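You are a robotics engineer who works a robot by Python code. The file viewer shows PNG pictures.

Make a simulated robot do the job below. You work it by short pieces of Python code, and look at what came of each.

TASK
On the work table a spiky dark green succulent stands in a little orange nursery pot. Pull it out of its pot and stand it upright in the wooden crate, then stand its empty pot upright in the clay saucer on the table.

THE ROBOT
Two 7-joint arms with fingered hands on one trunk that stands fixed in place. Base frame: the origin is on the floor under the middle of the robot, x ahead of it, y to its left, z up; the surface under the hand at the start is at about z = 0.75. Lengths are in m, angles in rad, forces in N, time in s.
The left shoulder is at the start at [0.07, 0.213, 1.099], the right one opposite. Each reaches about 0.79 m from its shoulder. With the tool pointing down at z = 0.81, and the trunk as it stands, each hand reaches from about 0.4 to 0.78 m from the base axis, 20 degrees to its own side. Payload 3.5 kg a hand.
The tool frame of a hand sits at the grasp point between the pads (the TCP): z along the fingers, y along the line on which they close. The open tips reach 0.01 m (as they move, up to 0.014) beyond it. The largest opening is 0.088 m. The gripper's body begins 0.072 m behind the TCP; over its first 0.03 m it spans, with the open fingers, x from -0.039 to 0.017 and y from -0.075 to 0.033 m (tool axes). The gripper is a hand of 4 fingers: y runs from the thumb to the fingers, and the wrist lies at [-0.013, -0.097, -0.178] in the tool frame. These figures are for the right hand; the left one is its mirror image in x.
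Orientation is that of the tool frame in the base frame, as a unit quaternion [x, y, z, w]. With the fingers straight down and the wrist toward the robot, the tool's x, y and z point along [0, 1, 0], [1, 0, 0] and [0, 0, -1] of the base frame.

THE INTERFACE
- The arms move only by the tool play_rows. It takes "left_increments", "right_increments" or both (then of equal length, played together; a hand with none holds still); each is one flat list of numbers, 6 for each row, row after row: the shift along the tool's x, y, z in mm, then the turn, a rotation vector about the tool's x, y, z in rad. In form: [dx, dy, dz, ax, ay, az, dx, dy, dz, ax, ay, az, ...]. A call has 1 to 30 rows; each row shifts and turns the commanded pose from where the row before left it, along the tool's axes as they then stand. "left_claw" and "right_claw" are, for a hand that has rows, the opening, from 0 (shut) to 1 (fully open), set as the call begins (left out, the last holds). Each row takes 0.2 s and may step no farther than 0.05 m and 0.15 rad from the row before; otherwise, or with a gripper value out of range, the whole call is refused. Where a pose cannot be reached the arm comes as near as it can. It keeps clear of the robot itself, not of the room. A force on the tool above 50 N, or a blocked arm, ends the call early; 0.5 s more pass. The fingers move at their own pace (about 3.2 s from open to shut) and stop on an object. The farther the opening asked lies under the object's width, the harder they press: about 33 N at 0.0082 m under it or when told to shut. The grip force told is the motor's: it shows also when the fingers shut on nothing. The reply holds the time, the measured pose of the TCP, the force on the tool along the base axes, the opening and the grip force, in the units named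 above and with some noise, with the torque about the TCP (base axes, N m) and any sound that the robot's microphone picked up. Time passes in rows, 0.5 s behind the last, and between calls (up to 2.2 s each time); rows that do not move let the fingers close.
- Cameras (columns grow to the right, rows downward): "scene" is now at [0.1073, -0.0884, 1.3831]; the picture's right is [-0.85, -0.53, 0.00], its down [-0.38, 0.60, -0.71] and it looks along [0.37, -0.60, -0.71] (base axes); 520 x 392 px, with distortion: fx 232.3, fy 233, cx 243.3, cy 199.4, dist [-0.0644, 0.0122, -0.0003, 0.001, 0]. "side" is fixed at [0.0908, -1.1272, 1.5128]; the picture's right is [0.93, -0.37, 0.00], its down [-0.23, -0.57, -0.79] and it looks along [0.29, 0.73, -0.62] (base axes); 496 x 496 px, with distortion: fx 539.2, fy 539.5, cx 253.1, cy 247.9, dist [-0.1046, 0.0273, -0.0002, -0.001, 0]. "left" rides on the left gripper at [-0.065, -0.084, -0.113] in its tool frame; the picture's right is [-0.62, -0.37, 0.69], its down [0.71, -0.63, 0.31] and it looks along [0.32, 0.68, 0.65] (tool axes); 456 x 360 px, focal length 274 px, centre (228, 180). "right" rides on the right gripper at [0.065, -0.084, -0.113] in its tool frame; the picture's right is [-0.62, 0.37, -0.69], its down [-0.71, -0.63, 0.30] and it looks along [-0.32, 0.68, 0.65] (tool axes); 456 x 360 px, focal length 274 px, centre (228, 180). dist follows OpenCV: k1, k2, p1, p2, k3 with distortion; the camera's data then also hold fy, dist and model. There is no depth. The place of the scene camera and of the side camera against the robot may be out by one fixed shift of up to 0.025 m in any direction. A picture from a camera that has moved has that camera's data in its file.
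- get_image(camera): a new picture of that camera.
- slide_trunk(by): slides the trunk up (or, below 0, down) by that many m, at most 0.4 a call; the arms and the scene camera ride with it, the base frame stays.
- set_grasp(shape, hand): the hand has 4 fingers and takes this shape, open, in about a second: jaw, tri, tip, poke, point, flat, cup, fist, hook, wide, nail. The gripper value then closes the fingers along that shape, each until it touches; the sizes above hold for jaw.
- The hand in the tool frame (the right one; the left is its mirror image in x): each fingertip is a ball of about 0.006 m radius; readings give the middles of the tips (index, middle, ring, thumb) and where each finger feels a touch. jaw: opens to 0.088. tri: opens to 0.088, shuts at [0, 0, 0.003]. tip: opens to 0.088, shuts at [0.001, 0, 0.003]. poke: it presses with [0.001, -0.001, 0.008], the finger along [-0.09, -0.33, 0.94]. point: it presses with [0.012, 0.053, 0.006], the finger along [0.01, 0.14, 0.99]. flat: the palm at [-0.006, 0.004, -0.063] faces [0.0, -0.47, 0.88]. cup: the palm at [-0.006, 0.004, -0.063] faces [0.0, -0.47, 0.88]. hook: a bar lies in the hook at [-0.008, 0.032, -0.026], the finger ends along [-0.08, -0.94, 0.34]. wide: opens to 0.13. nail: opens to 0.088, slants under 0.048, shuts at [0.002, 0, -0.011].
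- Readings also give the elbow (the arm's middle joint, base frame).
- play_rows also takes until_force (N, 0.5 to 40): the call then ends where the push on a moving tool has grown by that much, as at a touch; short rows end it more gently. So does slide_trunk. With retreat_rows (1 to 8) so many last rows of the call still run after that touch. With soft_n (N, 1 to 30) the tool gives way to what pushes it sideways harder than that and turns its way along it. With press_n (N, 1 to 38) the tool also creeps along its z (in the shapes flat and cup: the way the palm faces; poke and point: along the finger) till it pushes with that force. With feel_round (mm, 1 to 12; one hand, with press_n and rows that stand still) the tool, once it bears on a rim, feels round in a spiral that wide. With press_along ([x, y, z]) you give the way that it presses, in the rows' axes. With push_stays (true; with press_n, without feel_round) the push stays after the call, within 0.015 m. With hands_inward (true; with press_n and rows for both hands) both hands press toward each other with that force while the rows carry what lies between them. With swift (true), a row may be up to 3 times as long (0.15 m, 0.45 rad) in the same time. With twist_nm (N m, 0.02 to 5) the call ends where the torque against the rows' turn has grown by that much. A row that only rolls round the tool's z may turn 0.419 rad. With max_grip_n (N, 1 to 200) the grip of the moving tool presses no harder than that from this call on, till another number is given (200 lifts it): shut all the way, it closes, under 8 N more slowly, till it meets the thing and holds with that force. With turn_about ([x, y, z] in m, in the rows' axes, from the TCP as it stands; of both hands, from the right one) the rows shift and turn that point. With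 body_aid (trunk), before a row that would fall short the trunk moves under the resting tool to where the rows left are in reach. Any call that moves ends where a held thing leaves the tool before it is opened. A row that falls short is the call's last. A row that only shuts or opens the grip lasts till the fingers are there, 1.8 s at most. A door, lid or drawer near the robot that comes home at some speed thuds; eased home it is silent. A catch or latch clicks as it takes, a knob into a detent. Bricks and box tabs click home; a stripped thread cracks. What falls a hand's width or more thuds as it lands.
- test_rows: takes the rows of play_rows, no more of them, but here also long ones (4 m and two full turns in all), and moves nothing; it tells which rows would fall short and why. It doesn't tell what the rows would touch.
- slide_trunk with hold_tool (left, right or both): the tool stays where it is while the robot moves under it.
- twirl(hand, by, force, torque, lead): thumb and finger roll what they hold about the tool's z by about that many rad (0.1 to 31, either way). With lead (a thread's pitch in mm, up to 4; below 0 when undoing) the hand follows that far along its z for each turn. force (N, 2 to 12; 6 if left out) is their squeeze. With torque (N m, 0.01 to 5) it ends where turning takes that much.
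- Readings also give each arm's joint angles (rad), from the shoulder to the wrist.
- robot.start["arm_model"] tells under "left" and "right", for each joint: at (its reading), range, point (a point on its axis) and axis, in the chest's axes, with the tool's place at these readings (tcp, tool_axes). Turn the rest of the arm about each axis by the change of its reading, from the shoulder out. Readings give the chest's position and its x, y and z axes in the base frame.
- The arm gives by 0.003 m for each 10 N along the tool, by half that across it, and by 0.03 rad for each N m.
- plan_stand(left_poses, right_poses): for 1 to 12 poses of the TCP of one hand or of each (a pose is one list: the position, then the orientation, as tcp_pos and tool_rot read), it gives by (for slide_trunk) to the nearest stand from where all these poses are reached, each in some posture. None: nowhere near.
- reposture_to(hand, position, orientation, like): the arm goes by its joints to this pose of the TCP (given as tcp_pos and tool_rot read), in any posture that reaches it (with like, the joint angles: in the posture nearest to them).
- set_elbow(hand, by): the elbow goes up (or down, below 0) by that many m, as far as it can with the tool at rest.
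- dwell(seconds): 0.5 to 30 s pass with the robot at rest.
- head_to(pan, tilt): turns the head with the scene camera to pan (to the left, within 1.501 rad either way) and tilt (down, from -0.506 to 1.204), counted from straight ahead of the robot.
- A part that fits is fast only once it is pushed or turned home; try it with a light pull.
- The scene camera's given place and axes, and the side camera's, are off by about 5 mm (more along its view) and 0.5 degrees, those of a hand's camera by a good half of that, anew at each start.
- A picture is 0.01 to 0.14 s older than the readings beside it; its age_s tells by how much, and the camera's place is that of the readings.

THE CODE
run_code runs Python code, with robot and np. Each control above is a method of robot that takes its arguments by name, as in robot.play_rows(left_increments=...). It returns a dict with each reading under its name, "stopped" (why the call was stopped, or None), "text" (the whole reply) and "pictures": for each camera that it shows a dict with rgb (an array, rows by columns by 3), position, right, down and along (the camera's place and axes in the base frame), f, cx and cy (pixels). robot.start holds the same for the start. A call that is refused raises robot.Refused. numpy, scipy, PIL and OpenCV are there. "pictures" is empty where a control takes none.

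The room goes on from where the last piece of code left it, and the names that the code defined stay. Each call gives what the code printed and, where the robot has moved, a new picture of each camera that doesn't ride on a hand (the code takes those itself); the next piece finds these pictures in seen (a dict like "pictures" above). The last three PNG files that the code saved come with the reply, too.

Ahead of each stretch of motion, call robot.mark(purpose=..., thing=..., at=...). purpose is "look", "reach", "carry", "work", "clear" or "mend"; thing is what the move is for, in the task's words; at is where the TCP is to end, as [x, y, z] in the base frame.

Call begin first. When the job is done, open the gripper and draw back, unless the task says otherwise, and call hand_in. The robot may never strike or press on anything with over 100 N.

Request:
begin()

```text
The code runs in /workdir/runs/start0.
clock: 0.0
left_tcp_pos: [0.5615, -0.0381, 1.0754]
left_tool_rot: [0.706, 0.708, 0.0, -0.002]
left_contact_force: [-0.5, -0.5, 0.2]
left_wrist_torque: [0.01, -0.04, -0.02]
left_finger_gap: 0.0875
left_finger_force: 0.0
left_shape: jaw
left_fingertips: [[-0.0049, 0.0485, 0.002], [0.0086, 0.0502, 0.0027], [0.0231, 0.0493, -0.0008], [0.0, -0.0504, 0.0017]]
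left_joint angles: [2.452, -0.133, 0.962, 1.276, 1.009, -0.401, -0.119]
left_elbow: [0.2657, 0.1503, 1.3122]
right_tcp_pos: [0.3069, -0.47, 1.0559]
right_tool_rot: [0.708, 0.707, 0.0, 0.0]
right_contact_force: [0.0, -0.1, -0.1]
right_wrist_torque: [-0.02, 0.0, -0.02]
right_finger_gap: 0.0875
right_finger_force: 0.1
right_shape: jaw
right_fingertips: [[0.0043, 0.049, 0.0015], [-0.0094, 0.0497, 0.0029], [-0.0236, 0.0499, 0.0], [0.0001, -0.0494, 0.0016]]
right_joint angles: [2.836, 0.075, -1.475, 2.1, -1.114, -0.452, -0.681]
right_elbow: [0.1628, -0.2653, 1.3765]
trunk travel left (down, up): [-0.662, 0.178]
chest position: [0.0031, -0.0018, 1.0984]
chest axes: [[1.0, 0.0002, -0.0024], [-0.0002, 1.0, 0.0016], [0.0024, -0.0016, 1.0]]
head pan, tilt: [-1.012, 0.782]
at 0 s; pictures: scene, side
```

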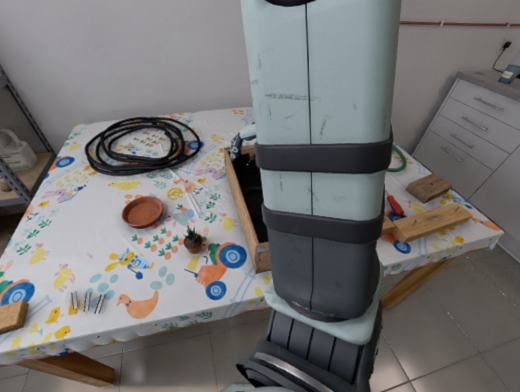

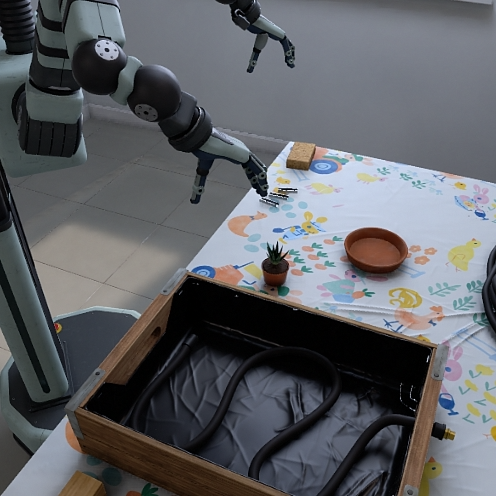

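```python
from PIL import Image
import cv2, json
print(robot.start.keys())
print(robot.start['arm_model'])
pics={}
for c in ['scene','side','left','right']:
    r=robot.get_image(camera=c)
    p=r['pictures'][c]; pics[c]=p
    print(c,{k:v for k,v in p.items() if k!='rgb'})
def save(p,name,box=None,s=2):
    im=Image.fromarray(np.array(p['rgb']).astype(np.uint8))
    if box: im=im.crop(box)
    im=im.resize((int(im.width*s),int(im.height*s)),Image.BICUBIC); im.save(name)
save(pics['scene'],'a.png',s=2.5)
save(pics['left'],'b.png'); save(pics['right'],'c.png')
```

```text
dict_keys(['stopped', 'text', 'clock', 'left_tcp_pos', 'left_tool_rot', 'left_contact_force', 'left_wrist_torque', 'left_finger_gap', 'left_finger_force', 'left_shape', 'left_fingertips', 'left_joint angles', 'left_elbow', 'right_tcp_pos', 'right_tool_rot', 'right_contact_force', 'right_wrist_torque', 'right_finger_gap', 'right_finger_force', 'right_shape', 'right_fingertips', 'right_joint angles', 'right_elbow', 'trunk travel left (down, up)', 'chest position', 'chest axes', 'head pan, tilt', 'pictures', 'arm_model'])
{'left': {'at': [2.45289, -0.13247, 0.96098, 1.27566, 1.00932, -0.40073, -0.11903], 'range': [[-1.15192, 2.96706], [-0.40143, 2.56563], [-2.56563, 2.56563], [0.03491, 2.51327], [-1.46608, 1.46608], [-2.00713, 2.00713], [-3.00197, 3.00197]], 'point': [[0.0673, 0.1471, 0.0001], [0.0673, 0.2146, 0.0], [0.1229, 0.203, 0.0679], [0.2635, 0.1525, 0.2135], [0.3976, -0.0252, 0.1934], [0.4602, -0.0219, 0.1573], [0.4934, -0.022, 0.1135]], 'axis': [[0.0, -1.0, 0.0016], [-0.7736, 0.001, 0.6336], [-0.6281, 0.1309, -0.7671], [0.6821, 0.567, -0.4618], [0.492, 0.1112, 0.8634], [0.0947, -0.9928, 0.0739], [-0.6049, 0.0016, 0.7963]], 'slides': [False, False, False, False, False, False, False], 'tcp': [0.5577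, -0.0349, -0.0201], 'tool_axes': [[-0.0001, 1.0, -0.0021], [1.0, 0.0001, 0.0039], [0.0039, -0.0021, -1.0]]}, 'right': {'at': [2.83616, 0.07522, -1.47393, 2.10015, -1.11317, -0.45187, -0.68155], 'range': [[-1.15192, 2.96706], [-0.40143, 2.56563], [-2.56563, 2.56563], [0.03491, 2.51327], [-1.46608, 1.46608], [-2.00713, 2.00713], [-3.00197, 3.00197]], 'point': [[0.0673, -0.1437, 0.0006], [0.0673, -0.2112, 0.0007], [0.0937, -0.2177, 0.0849], [0.1571, -0.2616, 0.2787], [0.1457, -0.4596, 0.1756], [0.2046, -0.4795, 0.1387], [0.2378, -0.4796, 0.0949]], 'axis': [[0.0, -1.0, 0.0016], [0.9545, -0.0005, -0.2984], [0.2975, -0.0737, 0.9519], [0.9522, 0.0959, -0.2902], [-0.2921, 0.5649, -0.7717], [-0.5013, -0.7776, -0.3795], [0.6052, -0.0017, -0.7961]], 'slides': [False, False, False, False, False, False, False], 'tcp': [0.3022, -0.4673, -0.0387], 'tool_axes': [[-0.0003, 1.0, -0.0023], [1.0, 0.0003, 0.0042], [0.0042, -0.0023, -1.0]]}}
scene {'position': array([ 0.1073, -0.0884,  1.3831]), 'right': array([-0.8481, -0.5299,  0.0012]), 'down': array([-0.3751,  0.5986, -0.7078]), 'along': array([ 0.3743, -0.6007, -0.7064]), 'f': 232.3, 'cx': 243.3, 'cy': 199.4, 'fy': 233.0, 'dist': array([-0.0644,  0.0122, -0.0003,  0.001 ,  0.    ]), 'model': 'radial', 'age_s': 0.039}
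side {'position': array([ 0.0908, -1.1272,  1.5128]), 'right': array([ 0.9305, -0.3662,  0.    ]), 'down': array([-0.2256, -0.5731, -0.7878]), 'along': array([ 0.2885,  0.7331, -0.6159]), 'f': 539.2, 'cx': 253.1, 'cy': 247.9, 'fy': 539.5, 'dist': array([-0.1046,  0.0273, -0.0002, -0.001 ,  0.    ]), 'model': 'radial', 'age_s': 0.049}
left {'position': array([ 0.4796, -0.1032,  1.1894]), 'right': array([-0.3683, -0.6192, -0.6936]), 'down': array([-0.6301,  0.7147, -0.3035]), 'along': array([ 0.6836,  0.3253, -0.6534]), 'f': 274.3, 'cx': 228.0, 'cy': 180.0, 'age_s': 0.043}
right {'position': array([ 0.224 , -0.4054,  1.1699]), 'right': array([ 0.3691, -0.6207,  0.6917]), 'down': array([-0.6304, -0.7141, -0.3044]), 'along': array([ 0.683 , -0.3237, -0.6549]), 'f': 274.3, 'cx': 228.0, 'cy': 180.0, 'age_s': 0.041}
at 0 s; pictures: a.png, b.png, c.png
```

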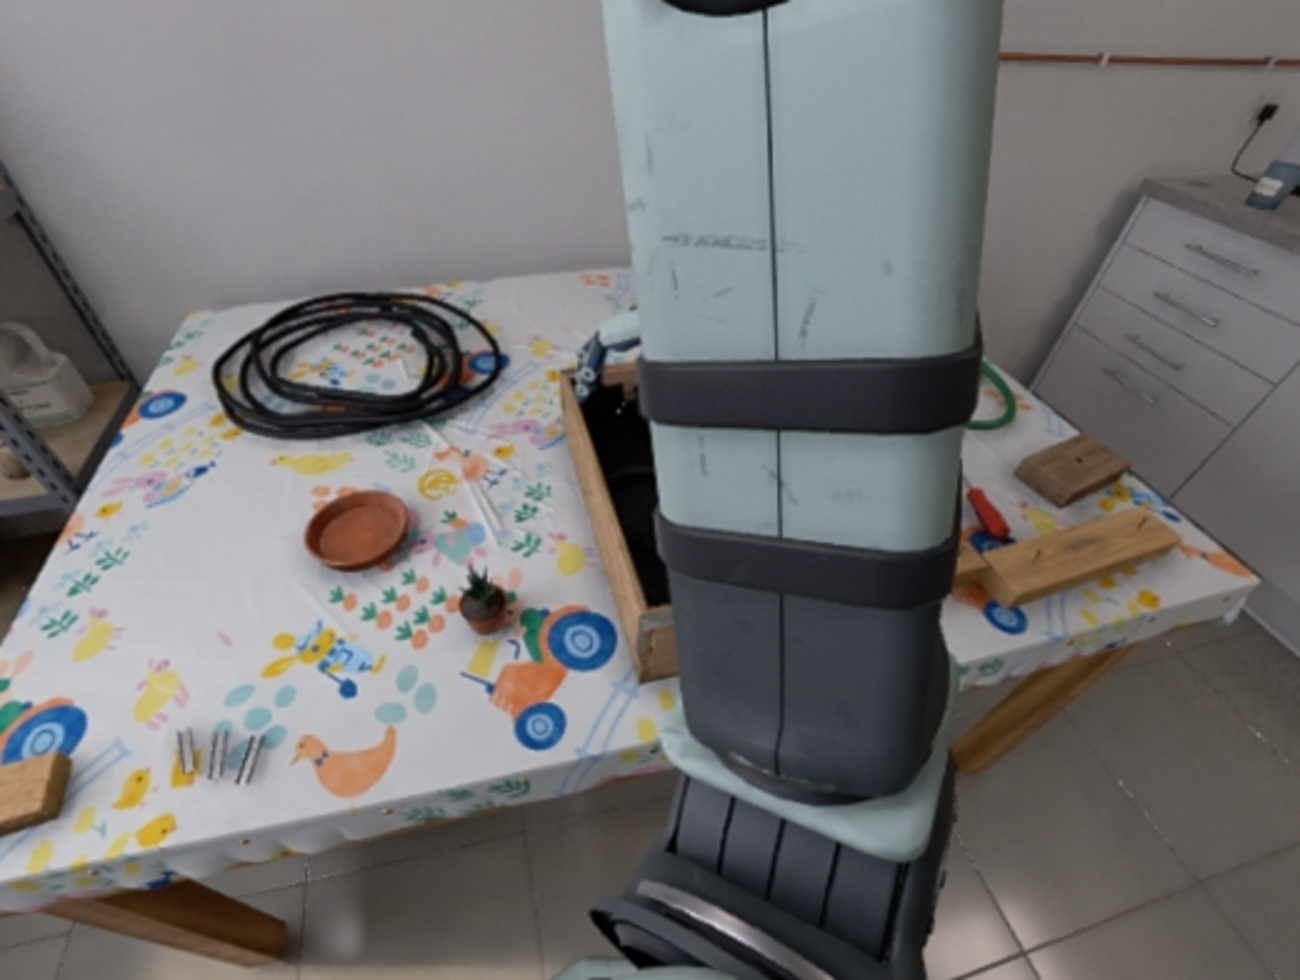

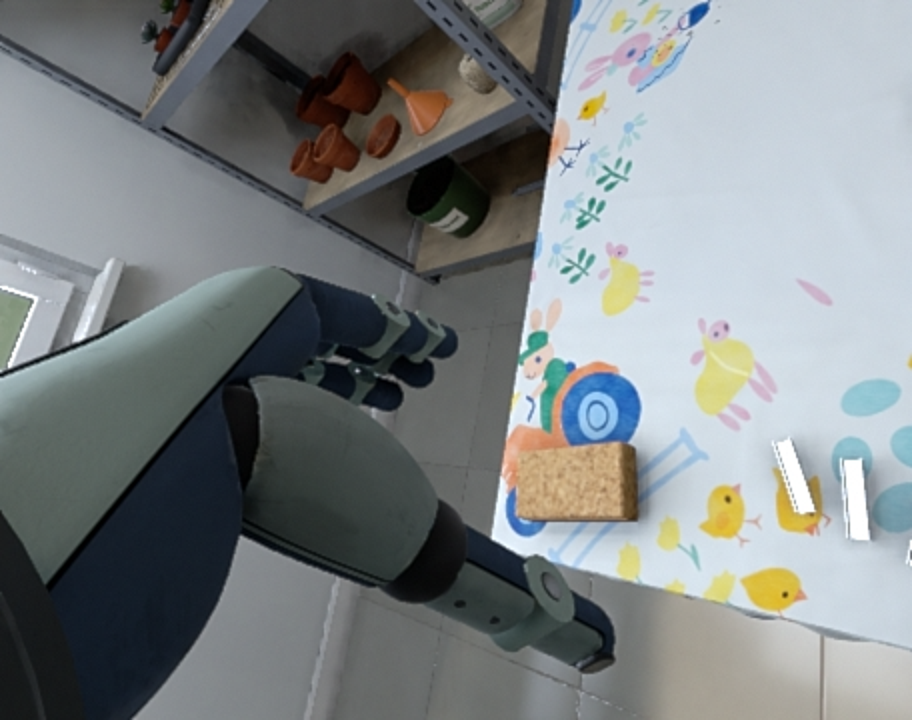

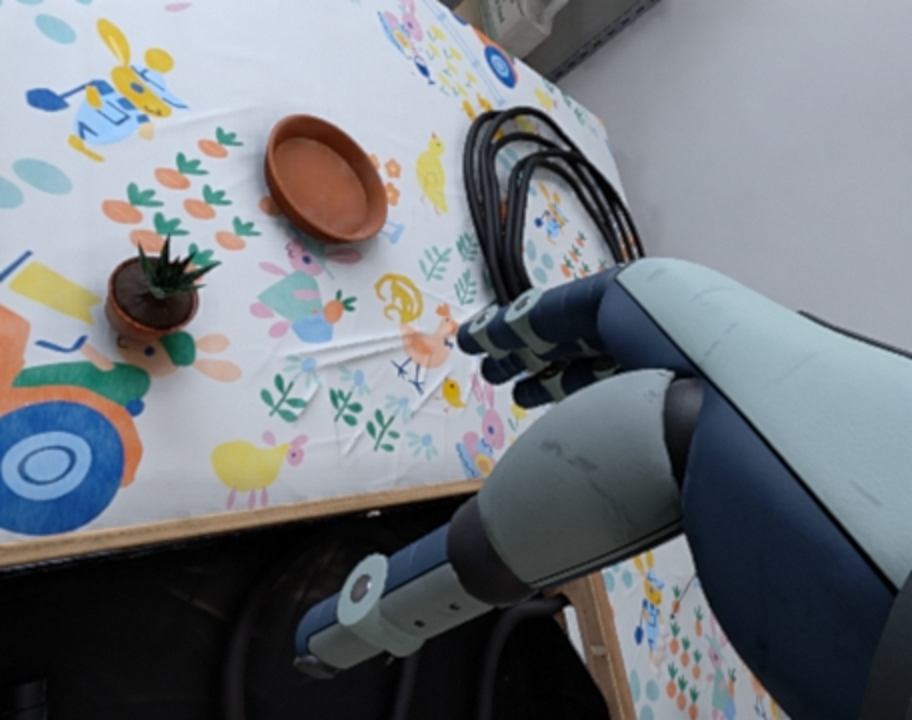

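```python
def avg(c,n=6):
    acc=[];
    for i in range(n):
        p=robot.get_image(camera=c)['pictures'][c]; acc.append(np.array(p['rgb']).astype(float))
    q=dict(p); q['rgb']=np.mean(acc,0); return q
for c in ['scene','side','right','left']: pics[c]=avg(c)
def crop(p,box,s,grid=10,gain=1.0,gamma=1.0):
    a=np.clip(255*(np.array(p['rgb']).astype(float)*gain/255)**gamma,0,255).astype(np.uint8)
    x0,y0,x1,y1=box
    a=a[y0:y1,x0:x1]
    a=cv2.resize(a,None,fx=s,fy=s,interpolation=cv2.INTER_CUBIC)
    a=np.ascontiguousarray(a)
    if grid:
        for x in range((x0//grid+1)*grid,x1,grid):
            X=int((x-x0+0.5)*s); cv2.line(a,(X,0),(X,8),(255,0,0),1); cv2.putText(a,str(x),(X-12,20),0,0.4,(255,0,0),1)
        for y in range((y0//grid+1)*grid,y1,grid):
            Y=int((y-y0+0.5)*s); cv2.line(a,(0,Y),(8,Y),(255,0,0),1); cv2.putText(a,str(y),(10,Y+4),0,0.4,(255,0,0),1)
    return a
def sv(a,n): Image.fromarray(a).save(n)
sv(crop(pics['side'],(245,230,305,300),14),'a.png')
sv(crop(pics['right'],(40,105,120,185),12),'b.png')
sv(crop(pics['scene'],(170,215,220,265),18),'c.png')
```

```text
at 0 s; pictures: a.png, b.png, c.png
```

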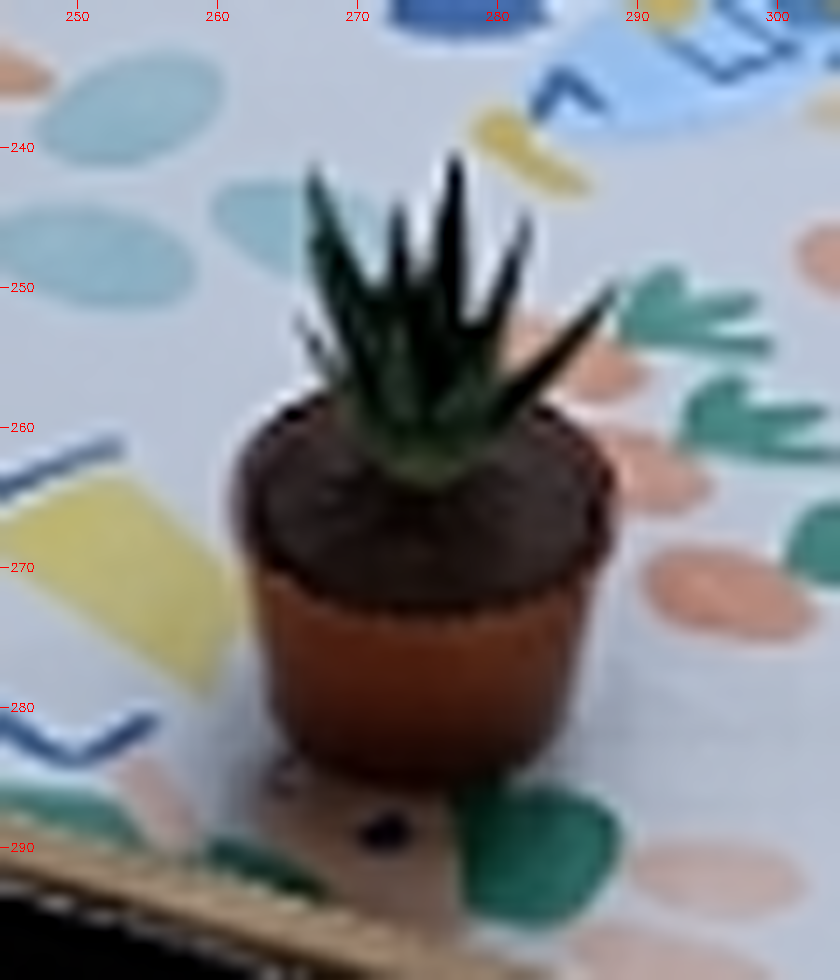

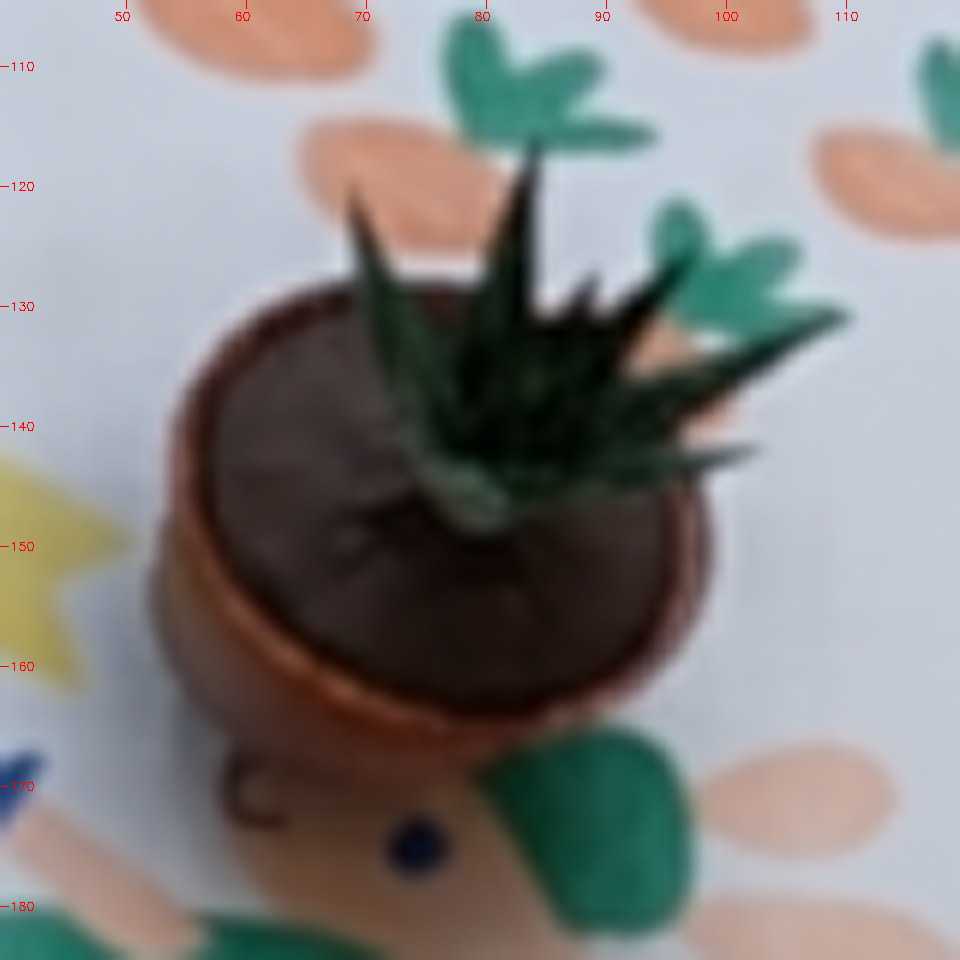

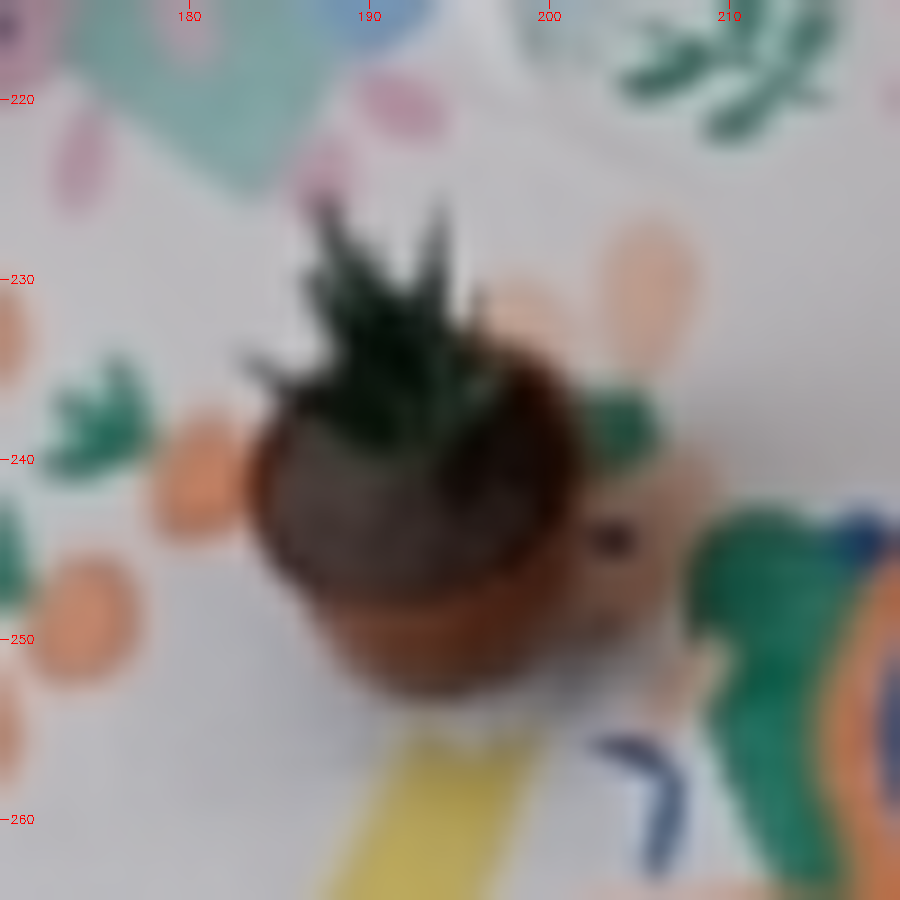

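```python
from scipy.spatial.transform import Rotation as Rot
from scipy.optimize import least_squares
def camR(p):
    M=np.array([p['right'],p['down'],p['along']],float).T
    u,_,vt=np.linalg.svd(M); return u@vt
def K(p): return np.array([[p['f'],0,p['cx']],[0,p.get('fy',p['f']),p['cy']],[0,0,1.]])
def D(p): return np.array(p.get('dist',np.zeros(5)),float)
def proj(p,X):
    X=np.atleast_2d(np.array(X,float)); Xc=(X-np.array(p['position']))@camR(p)
    x=Xc[:,0]/Xc[:,2]; y=Xc[:,1]/Xc[:,2]; k1,k2,p1,p2,k3=D(p); r2=x*x+y*y
    f=1+k1*r2+k2*r2**2+k3*r2**3
    xd=x*f+2*p1*x*y+p2*(r2+2*x*x); yd=y*f+p1*(r2+2*y*y)+2*p2*x*y
    k=K(p); uv=np.c_[k[0,0]*xd+k[0,2],k[1,1]*yd+k[1,2]]
    uv[Xc[:,2]<=0]=-1e4
    return uv
def ray(p,uv):
    n=cv2.undistortPoints(np.array(uv,float).reshape(1,1,2),K(p),D(p)).ravel()
    d=camR(p)@np.array([n[0],n[1],1]); return d/np.linalg.norm(d)
def onz(p,uv,z):
    d=ray(p,uv); o=np.array(p['position']); return o+d*(z-o[2])/d[2]
def tri(obs):
    A=np.zeros((3,3));b=np.zeros(3)
    for p,uv in obs:
        d=ray(p,uv);M=np.eye(3)-np.outer(d,d);A+=M;b+=M@np.array(p['position'])
    X=np.linalg.solve(A,b)
    return X,[np.round(proj(p,X)[0]-uv,1) for p,uv in obs]
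np.set_printoptions(precision=4,suppress=True,linewidth=160)
S,Sc,Rr,L=pics['side'],pics['scene'],pics['right'],pics['left']
print(tri([(S,(271.9,288.9)),(Rr,(74.3,175)),(Sc,(203.4,244.4))]))
print(tri([(S,(274.8,265.3)),(Rr,(76.3,146.6)),(Sc,(192.4,241))]))
def ortho(p,z=0.75,x0=0.15,x1=1.15,y0=-1.0,y1=0.2,res=0.00125):
    xs=np.arange(x1,x0,-res); ys=np.arange(y1,y0,-res)
    Y,X=np.meshgrid(ys,xs)
    uv=proj(p,np.c_[X.ravel(),Y.ravel(),np.full(X.size,z)]).astype(np.float32)
    return cv2.remap(np.array(p['rgb']).astype(np.float32),uv[:,0].reshape(X.shape),uv[:,1].reshape(X.shape),cv2.INTER_CUBIC).clip(0,255).astype(np.uint8)
sv(ortho(S),'a.png');sv(ortho(Sc),'b.png');sv(ortho(Rr),'c.png')
```

```text
(array([ 0.4263, -0.3821,  0.7635]), [array([0.4, 1.8]), array([ 1. , -9.1]), array([3.4, 0.3])])
(array([ 0.4424, -0.3564,  0.8   ]), [array([0.2, 2.4]), array([  1.5, -10.5]), array([3.6, 0.4])])
at 0 s; pictures: a.png, b.png, c.png
```

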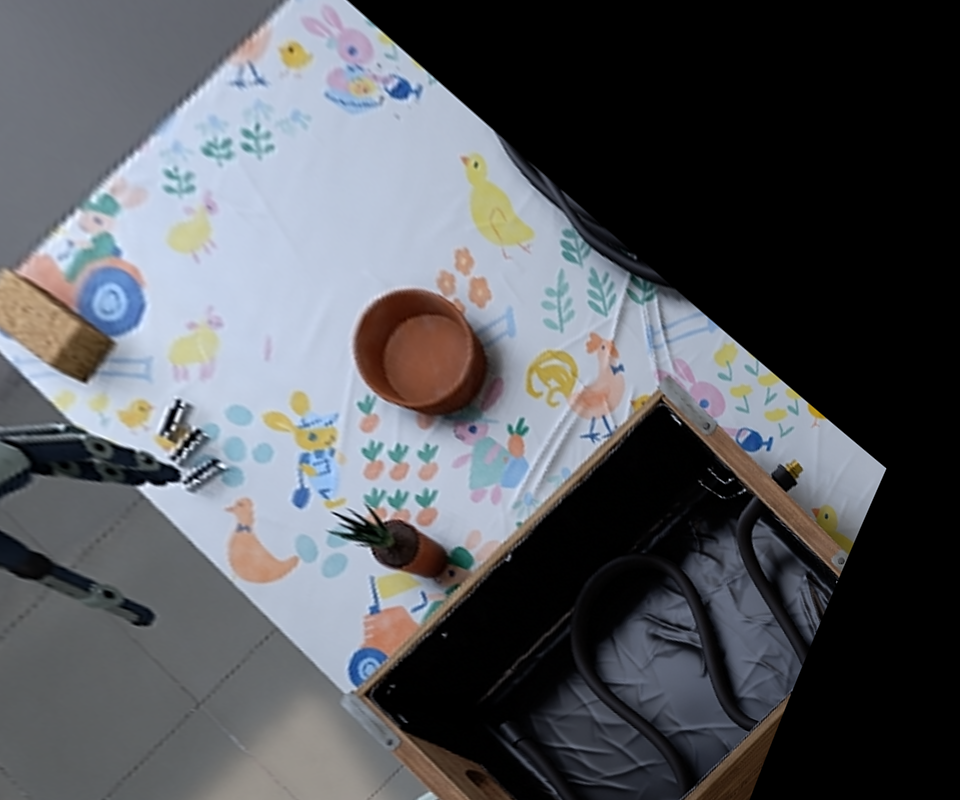

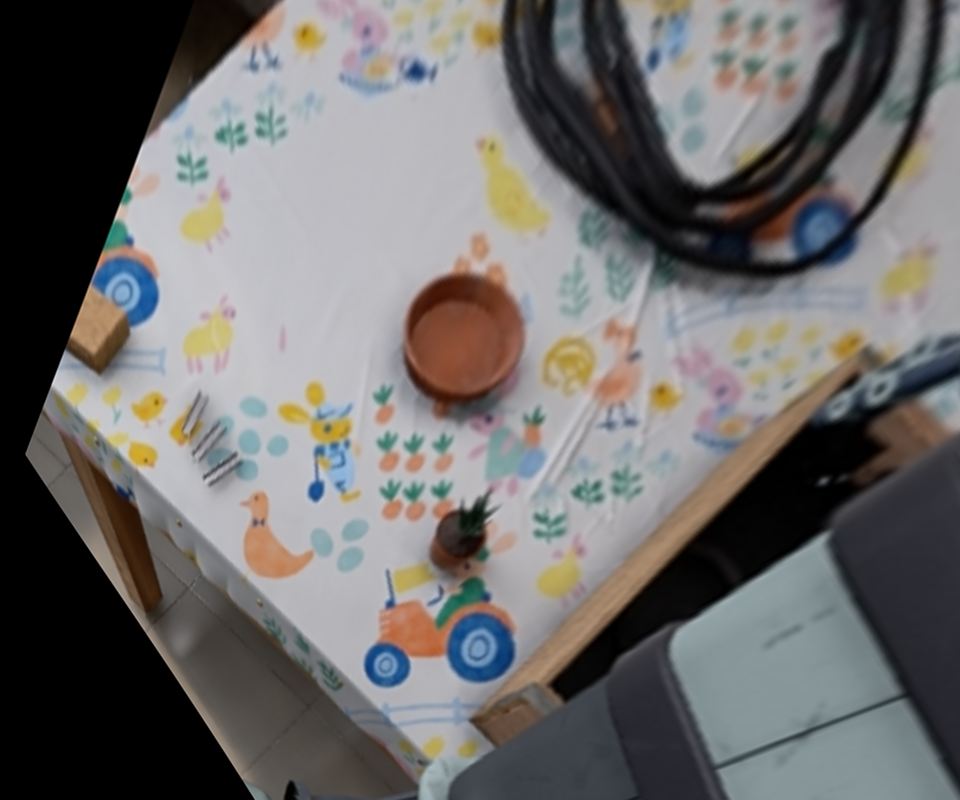

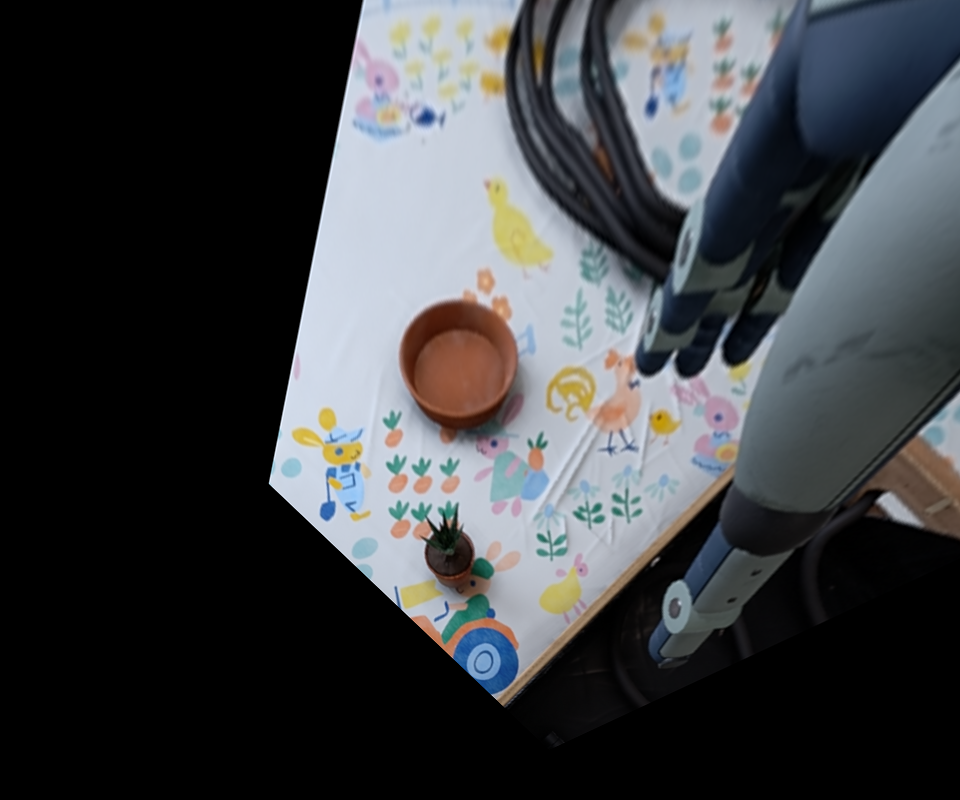

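```python
st=robot.start
def toolR(r,h): return Rot.from_quat(r[h+'_tool_rot']).as_matrix()
def tips(r,h): return np.array(r[h+'_tcp_pos'])+np.array(r[h+'_fingertips'])@toolR(r,h).T
for h in ['left','right']:
    print(h,proj(S,tips(st,h)),proj(pics[h],tips(st,h)))
print(proj(Sc,tips(st,'right')))
sv(crop(S,(175,140,285,215),9,gamma=0.7),'a.png')
sv(crop(S,(230,20,310,85),12,gamma=0.7),'b.png')
sv(ortho(L),'c.png')
```

```text
left [[290.7852  75.6979]
 [288.967   73.9389]
 [286.05    70.4488]
 [249.5943  80.4074]] [[220.8237 174.3603]
 [208.8001 187.2135]
 [193.1712 201.2138]
 [293.7495 323.1193]]
right [[255.9486 198.2322]
 [259.6283 203.3751]
 [263.2419 206.5252]
 [196.3464 212.6604]] [[237.2755 172.774 ]
 [248.172  187.0353]
 [263.2797 199.8691]
 [164.599  317.9895]]
[[238.5695 162.9422]
 [241.4107 160.4699]
 [244.445  156.5833]
 [276.6133 176.0534]]
at 0 s; pictures: a.png, b.png, c.png
```

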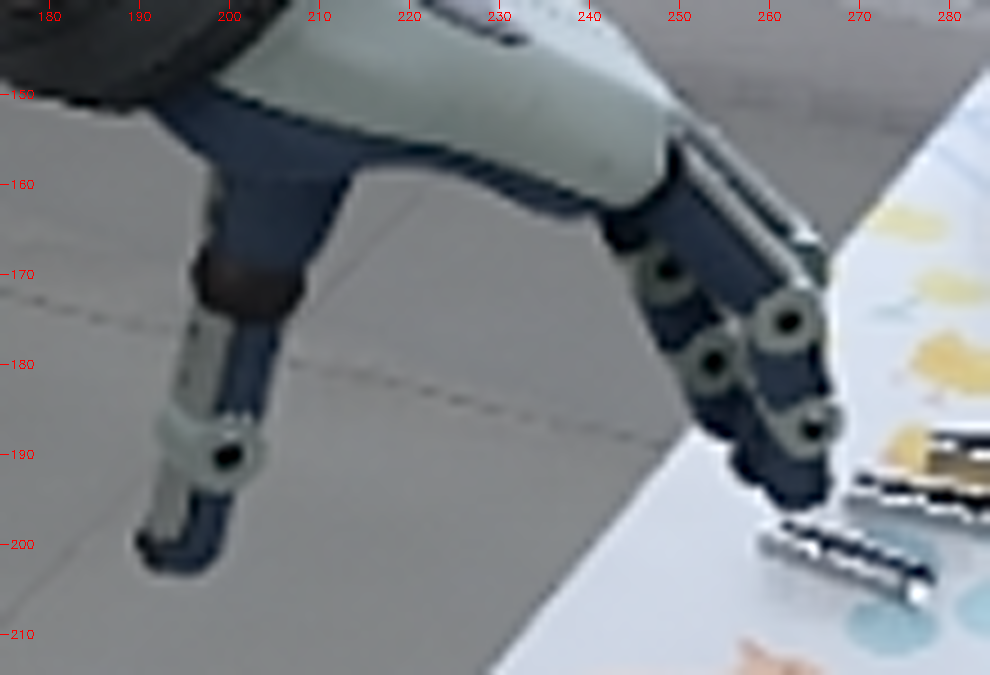

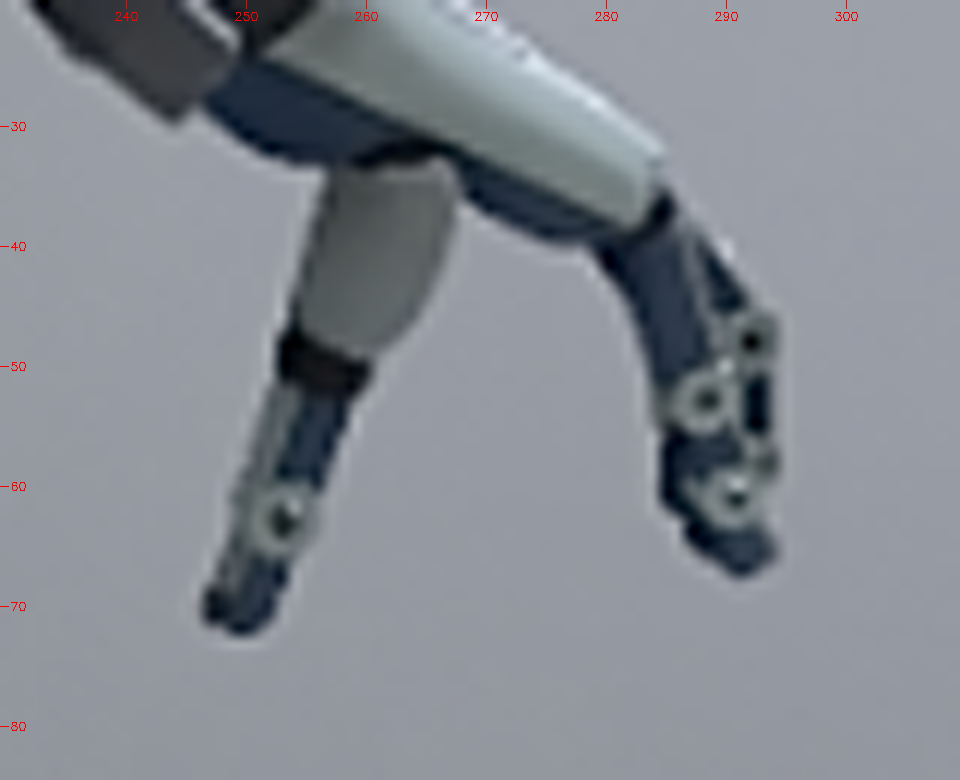

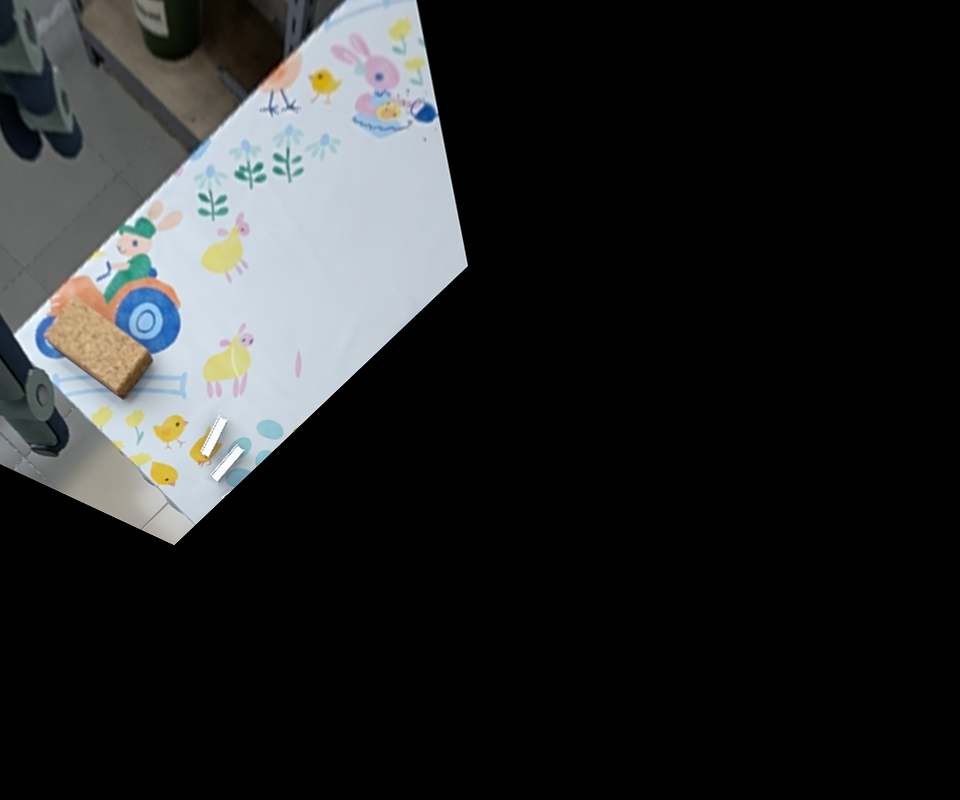

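```python
def corr(p,v):
    q=dict(p); R=camR(p)@Rot.from_rotvec(v[3:6]).as_matrix()
    q['position']=np.array(p['position'])+camR(p)@v[:3]; q['right'],q['down'],q['along']=R.T; return q
def o2w(u,v,z=0.75): return np.array([1.15-v*0.00125,0.2-u*0.00125,z])
def match(pa,pb,z,search=50,half=20,thr=0.85):
    A=ortho(pa,z);B=ortho(pb,z)
    def feat(I):
        I=cv2.GaussianBlur(I.astype(np.float32),(0,0),1.5); return I
    Af,Bf=feat(A),feat(B)
    out=[]
    for v in range(half+search,800-half-search,18):
        for u in range(half+search,960-half-search,18):
            t=Af[v-half:v+half+1,u-half:u+half+1]
            if (t.max(2)<90).mean()>0.01 or t.std((0,1)).max()<14: continue
            g=cv2.cvtColor(t,cv2.COLOR_RGB2GRAY); gx=np.gradient(t,axis=1).reshape(-1);gy=np.gradient(t,axis=0).reshape(-1)
            e=np.linalg.eigvalsh(np.cov(gx,gy))
            if e[0]/e[1]<0.35: continue
            w=Bf[v-half-search:v+half+search+1,u-half-search:u+half+search+1]
            m=cv2.matchTemplate(w,t,cv2.TM_CCOEFF_NORMED); _,mx,_,loc=cv2.minMaxLoc(m)
            if mx<thr or min(loc)==0 or max(loc)==2*search: continue
            x,y=loc
            dx=0.5*(m[y,x-1]-m[y,x+1])/(m[y,x-1]-2*mx+m[y,x+1]); dy=0.5*(m[y-1,x]-m[y+1,x])/(m[y-1,x]-2*mx+m[y+1,x])
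            Xa=o2w(u,v,z);Xb=o2w(u+x+dx-search,v+y+dy-search,z)
            if np.hypot(Xa[0]-0.69,Xa[1]+0.36)<0.11 or np.hypot(Xa[0]-0.46,Xa[1]+0.33)<0.08: continue
            out.append((proj(pa,Xa)[0],proj(pb,Xb)[0]))
    return out
names=['side','scene','right','left']
raw0=dict(pics)
tipobs=[('side',tips(st,'right')[3],(195,199.8)),('side',tips(st,'right')[2],(263,192.5)),('side',tips(st,'left')[3],(249.6,69.8)),('side',tips(st,'left')[0],(291.2,65))]
x=np.zeros(25); x[24]=0.75
for it in range(2):
    cur={n:corr(raw0[n],x[6*i:6*i+6]) for i,n in enumerate(names)}
    M=[]
    for a,b in [('right','side'),('right','scene'),('left','side'),('left','scene'),('side','scene'),('left','right')]:
        m=match(cur[a],cur[b],x[24],search=50 if it==0 else 8); print(a,b,len(m)); M+=[(a,b,u,v) for u,v in m]
    def res(x):
        cur={n:corr(raw0[n],x[6*i:6*i+6]) for i,n in enumerate(names)}
        r=[]
        for a,b,u,v in M: r+=list((onz(cur[a],u,x[24])-onz(cur[b],v,x[24]))[:2]/0.0015)
        for n,X,uv in tipobs: r+=list((proj(cur[n],X)[0]-uv)/0.7)
        for i,n in enumerate(names):
            r+=list(x[6*i:6*i+3]/(0.02 if i<2 else 0.003))+list(x[6*i+3:6*i+6]/(0.008 if i<2 else 0.005))
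        r.append((x[24]-0.75)/0.005)
        return np.array(r)
    s=least_squares(res,x,loss='soft_l1',x_scale=0.01); x=s.x
    print(x[:24].reshape(4,6),x[24],np.median(abs(s.fun)),s.fun[-33:-25])
cal={n:x[6*i:6*i+6] for i,n in enumerate(names)}; ZT=x[24]
C={n:corr(raw0[n],cal[n]) for n in names}
print(tri([(C['side'],(271.9,288.9)),(C['right'],(74.3,175)),(C['scene'],(203.4,244.4))]))
print(tri([(C['side'],(274.8,265.3)),(C['right'],(76.3,146.6)),(C['scene'],(192.4,241))]))
```

```text
right side 106
right scene 189
left side 99
left scene 100
side scene 212
left right 9
[[ 0.0032  0.0137  0.0091 -0.0062 -0.0029  0.0005]
 [ 0.0057  0.0069  0.0253 -0.0022  0.0148 -0.0026]
 [ 0.      0.0016  0.0013  0.0026  0.0009  0.001 ]
 [ 0.0014  0.0025 -0.0012  0.0029 -0.0015  0.0022]] 0.7509166607966813 0.18003414552073918 [ 0.1614 -0.0383 -0.312   1.6036 -0.0319 -0.4661 -0.0751 -0.245 ]
right side 106
right scene 221
left side 93
left scene 97
side scene 211
left right 13
[[ 0.0028  0.0136  0.0077 -0.0066 -0.0024  0.0002]
 [ 0.0063  0.007   0.0256 -0.0021  0.0135 -0.0027]
 [-0.0001  0.0018  0.0017  0.0035  0.0012  0.001 ]
 [ 0.0013  0.0024 -0.0009  0.0025 -0.002   0.0014]] 0.7503292317174994 0.13691848292326134 [ 0.3132 -0.1101 -0.3277  1.582  -0.0712 -0.3707 -0.1834 -0.1213]
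(array([ 0.4222, -0.3911,  0.7502]), [array([ 0.2, -0. ]), array([-0.2, -0.1]), array([0.1, 0. ])])
(array([ 0.438 , -0.3654,  0.7874]), [array([-0.1,  0.2]), array([ 0.3, -0.6]), array([0.2, 0. ])])
at 0 s; pictures: none, as the robot has not moved
```

```python
def circ(c,r,n=90):
    a=np.linspace(0,2*np.pi,n); return np.array(c)+np.c_[r*np.cos(a),r*np.sin(a),0*a]
def draw(img,p,box,s,X,col=(0,255,255),dots=False):
    uv=(proj(p,X)-np.array(box[:2])+0.5)*s
    if dots:
        for u in uv: cv2.circle(img,(int(u[0]),int(u[1])),3,col,-1)
    else: cv2.polylines(img,[uv.round().astype(np.int32)],False,col,1,cv2.LINE_AA)
def px(pts,box,s): return [(box[0]+u/s-0.5,box[1]+v/s-0.5) for u,v in pts]
def fitcirc(obs,x0,fixz=None):
    def res(x):
        z=x[2] if fixz is None else fixz
        return [np.linalg.norm(onz(p,uv,z)[:2]-x[:2])-x[3] for p,l in obs for uv in l]
    s=least_squares(res,x0); return s.x,np.round(s.fun*1000,1)
bS,bR,bC=(245,230,305,300),(40,105,120,185),(170,215,220,265)
rim=fitcirc([(C['side'],px([(230,505),(618,505),(275,415),(570,420),(255,565),(590,570),(420,628)],bS,14)),
 (C['right'],px([(168,460),(215,345),(320,283),(420,277),(712,550),(680,655),(580,720),(440,735),(300,680),(200,580)],bR,12)),
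 (C['scene'],px([(247,490),(280,405),(530,360),(583,450),(275,570)],bC,18))],[0.438,-0.365,0.787,0.027]);print(rim)
base=fitcirc([(C['side'],px([(275,725),(320,768),(420,793),(510,775),(560,730)],bS,14)),
 (C['right'],px([(150,600),(170,675),(230,742),(320,785)],bR,12)),
 (C['scene'],px([(350,675),(440,703),(530,660)],bC,18))],[0.438,-0.365,0.75,0.02],fixz=0.7505);print(base)
# leaf tips
sl=px([(312,165),(398,195),(457,150),(528,205),(618,280),(297,315)],bS,14)
rl=px([(350,185),(537,135),(595,272),(700,245),(850,315),(762,450)],bR,12)
cl=px([(238,352),(328,195),(440,200),(480,285),(305,270)],bC,18)
for i,a in enumerate(sl):
    for j,b in enumerate(rl):
        X,e=tri([(C['side'],a),(C['right'],b)])
        if np.abs(e).max()<1.3: print(i,j,X,e,(proj(C['scene'],X)[0]-bC[:2]+.5)*18)
print('stem',tri([(C['side'],px([(425,465)],bS,14)[0]),(C['right'],px([(475,480)],bR,12)[0])]))
sv(crop(S,(335,215,420,285),11),'a.png')
sv(crop(Rr,(120,45,210,135),10),'b.png')
sv(crop(S,(50,255,470,496),3,grid=20,gamma=0.55),'c.png')
```

```text
(array([ 0.4376, -0.3662,  0.7887,  0.0284]), array([-0.4, -0. ,  0.4,  0.5, -0.1, -0.2, -0.4,  0.1, -0.3, -0.1, -0. ,  0.7,  0.9,  0.3,  0.8,  0.6,  0.6, -0.5, -0.2, -1.1, -1.5, -0.2]))
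(array([ 0.4379, -0.3667,  0.75  ,  0.0214]), array([ 0.9,  0.1, -0.7, -0.3,  0.3,  0.3,  0.5,  0.6,  0.8,  0.2, -0.7, -2. ]))
0 0 [ 0.4299 -0.3412  0.8345] [array([-0.,  0.]), array([ 0., -0.])] [307.9181 434.0525]
1 2 [ 0.435  -0.3628  0.8445] [array([ 0.5, -0.5]), array([-0.8,  0.8])] [365.2697 283.7278]
1 5 [ 0.4228 -0.3874  0.8644] [array([-0.1,  0.1]), array([ 0.1, -0.2])] [512.2831 128.9282]
2 1 [ 0.4499 -0.3469  0.8355] [array([-0.1,  0.1]), array([ 0.1, -0.1])] [233.091  347.5692]
2 3 [ 0.4412 -0.3675  0.8535] [array([ 0.2, -0.2]), array([-0.4,  0.4])] [345.7452 209.4686]
3 1 [ 0.4624 -0.3437  0.8187] [array([-0.4,  0.4]), array([ 0.6, -0.6])] [178.8879 390.8807]
3 3 [ 0.4528 -0.3654  0.8381] [array([-0.1,  0.1]), array([ 0.1, -0.1])] [295.5787 248.222 ]
3 4 [ 0.4466 -0.382   0.8539] [array([ 0.7, -0.7]), array([-1. ,  1.2])] [379.6365 131.69  ]
4 1 [ 0.479  -0.3393  0.7958] [array([-0.7,  0.7]), array([ 1., -1.])] [110.75   447.7264]
4 3 [ 0.4684 -0.3626  0.8172] [array([-0.4,  0.3]), array([ 0.5, -0.5])] [232.6643 299.1308]
4 4 [ 0.4614 -0.3803  0.8343] [array([ 0.5, -0.5]), array([-0.6,  0.7])] [320.3756 177.9984]
stem (array([ 0.4376, -0.3666,  0.7958]), [array([-0.,  0.]), array([ 0., -0.])])
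at 0 s; pictures: a.png, b.png, c.png
```

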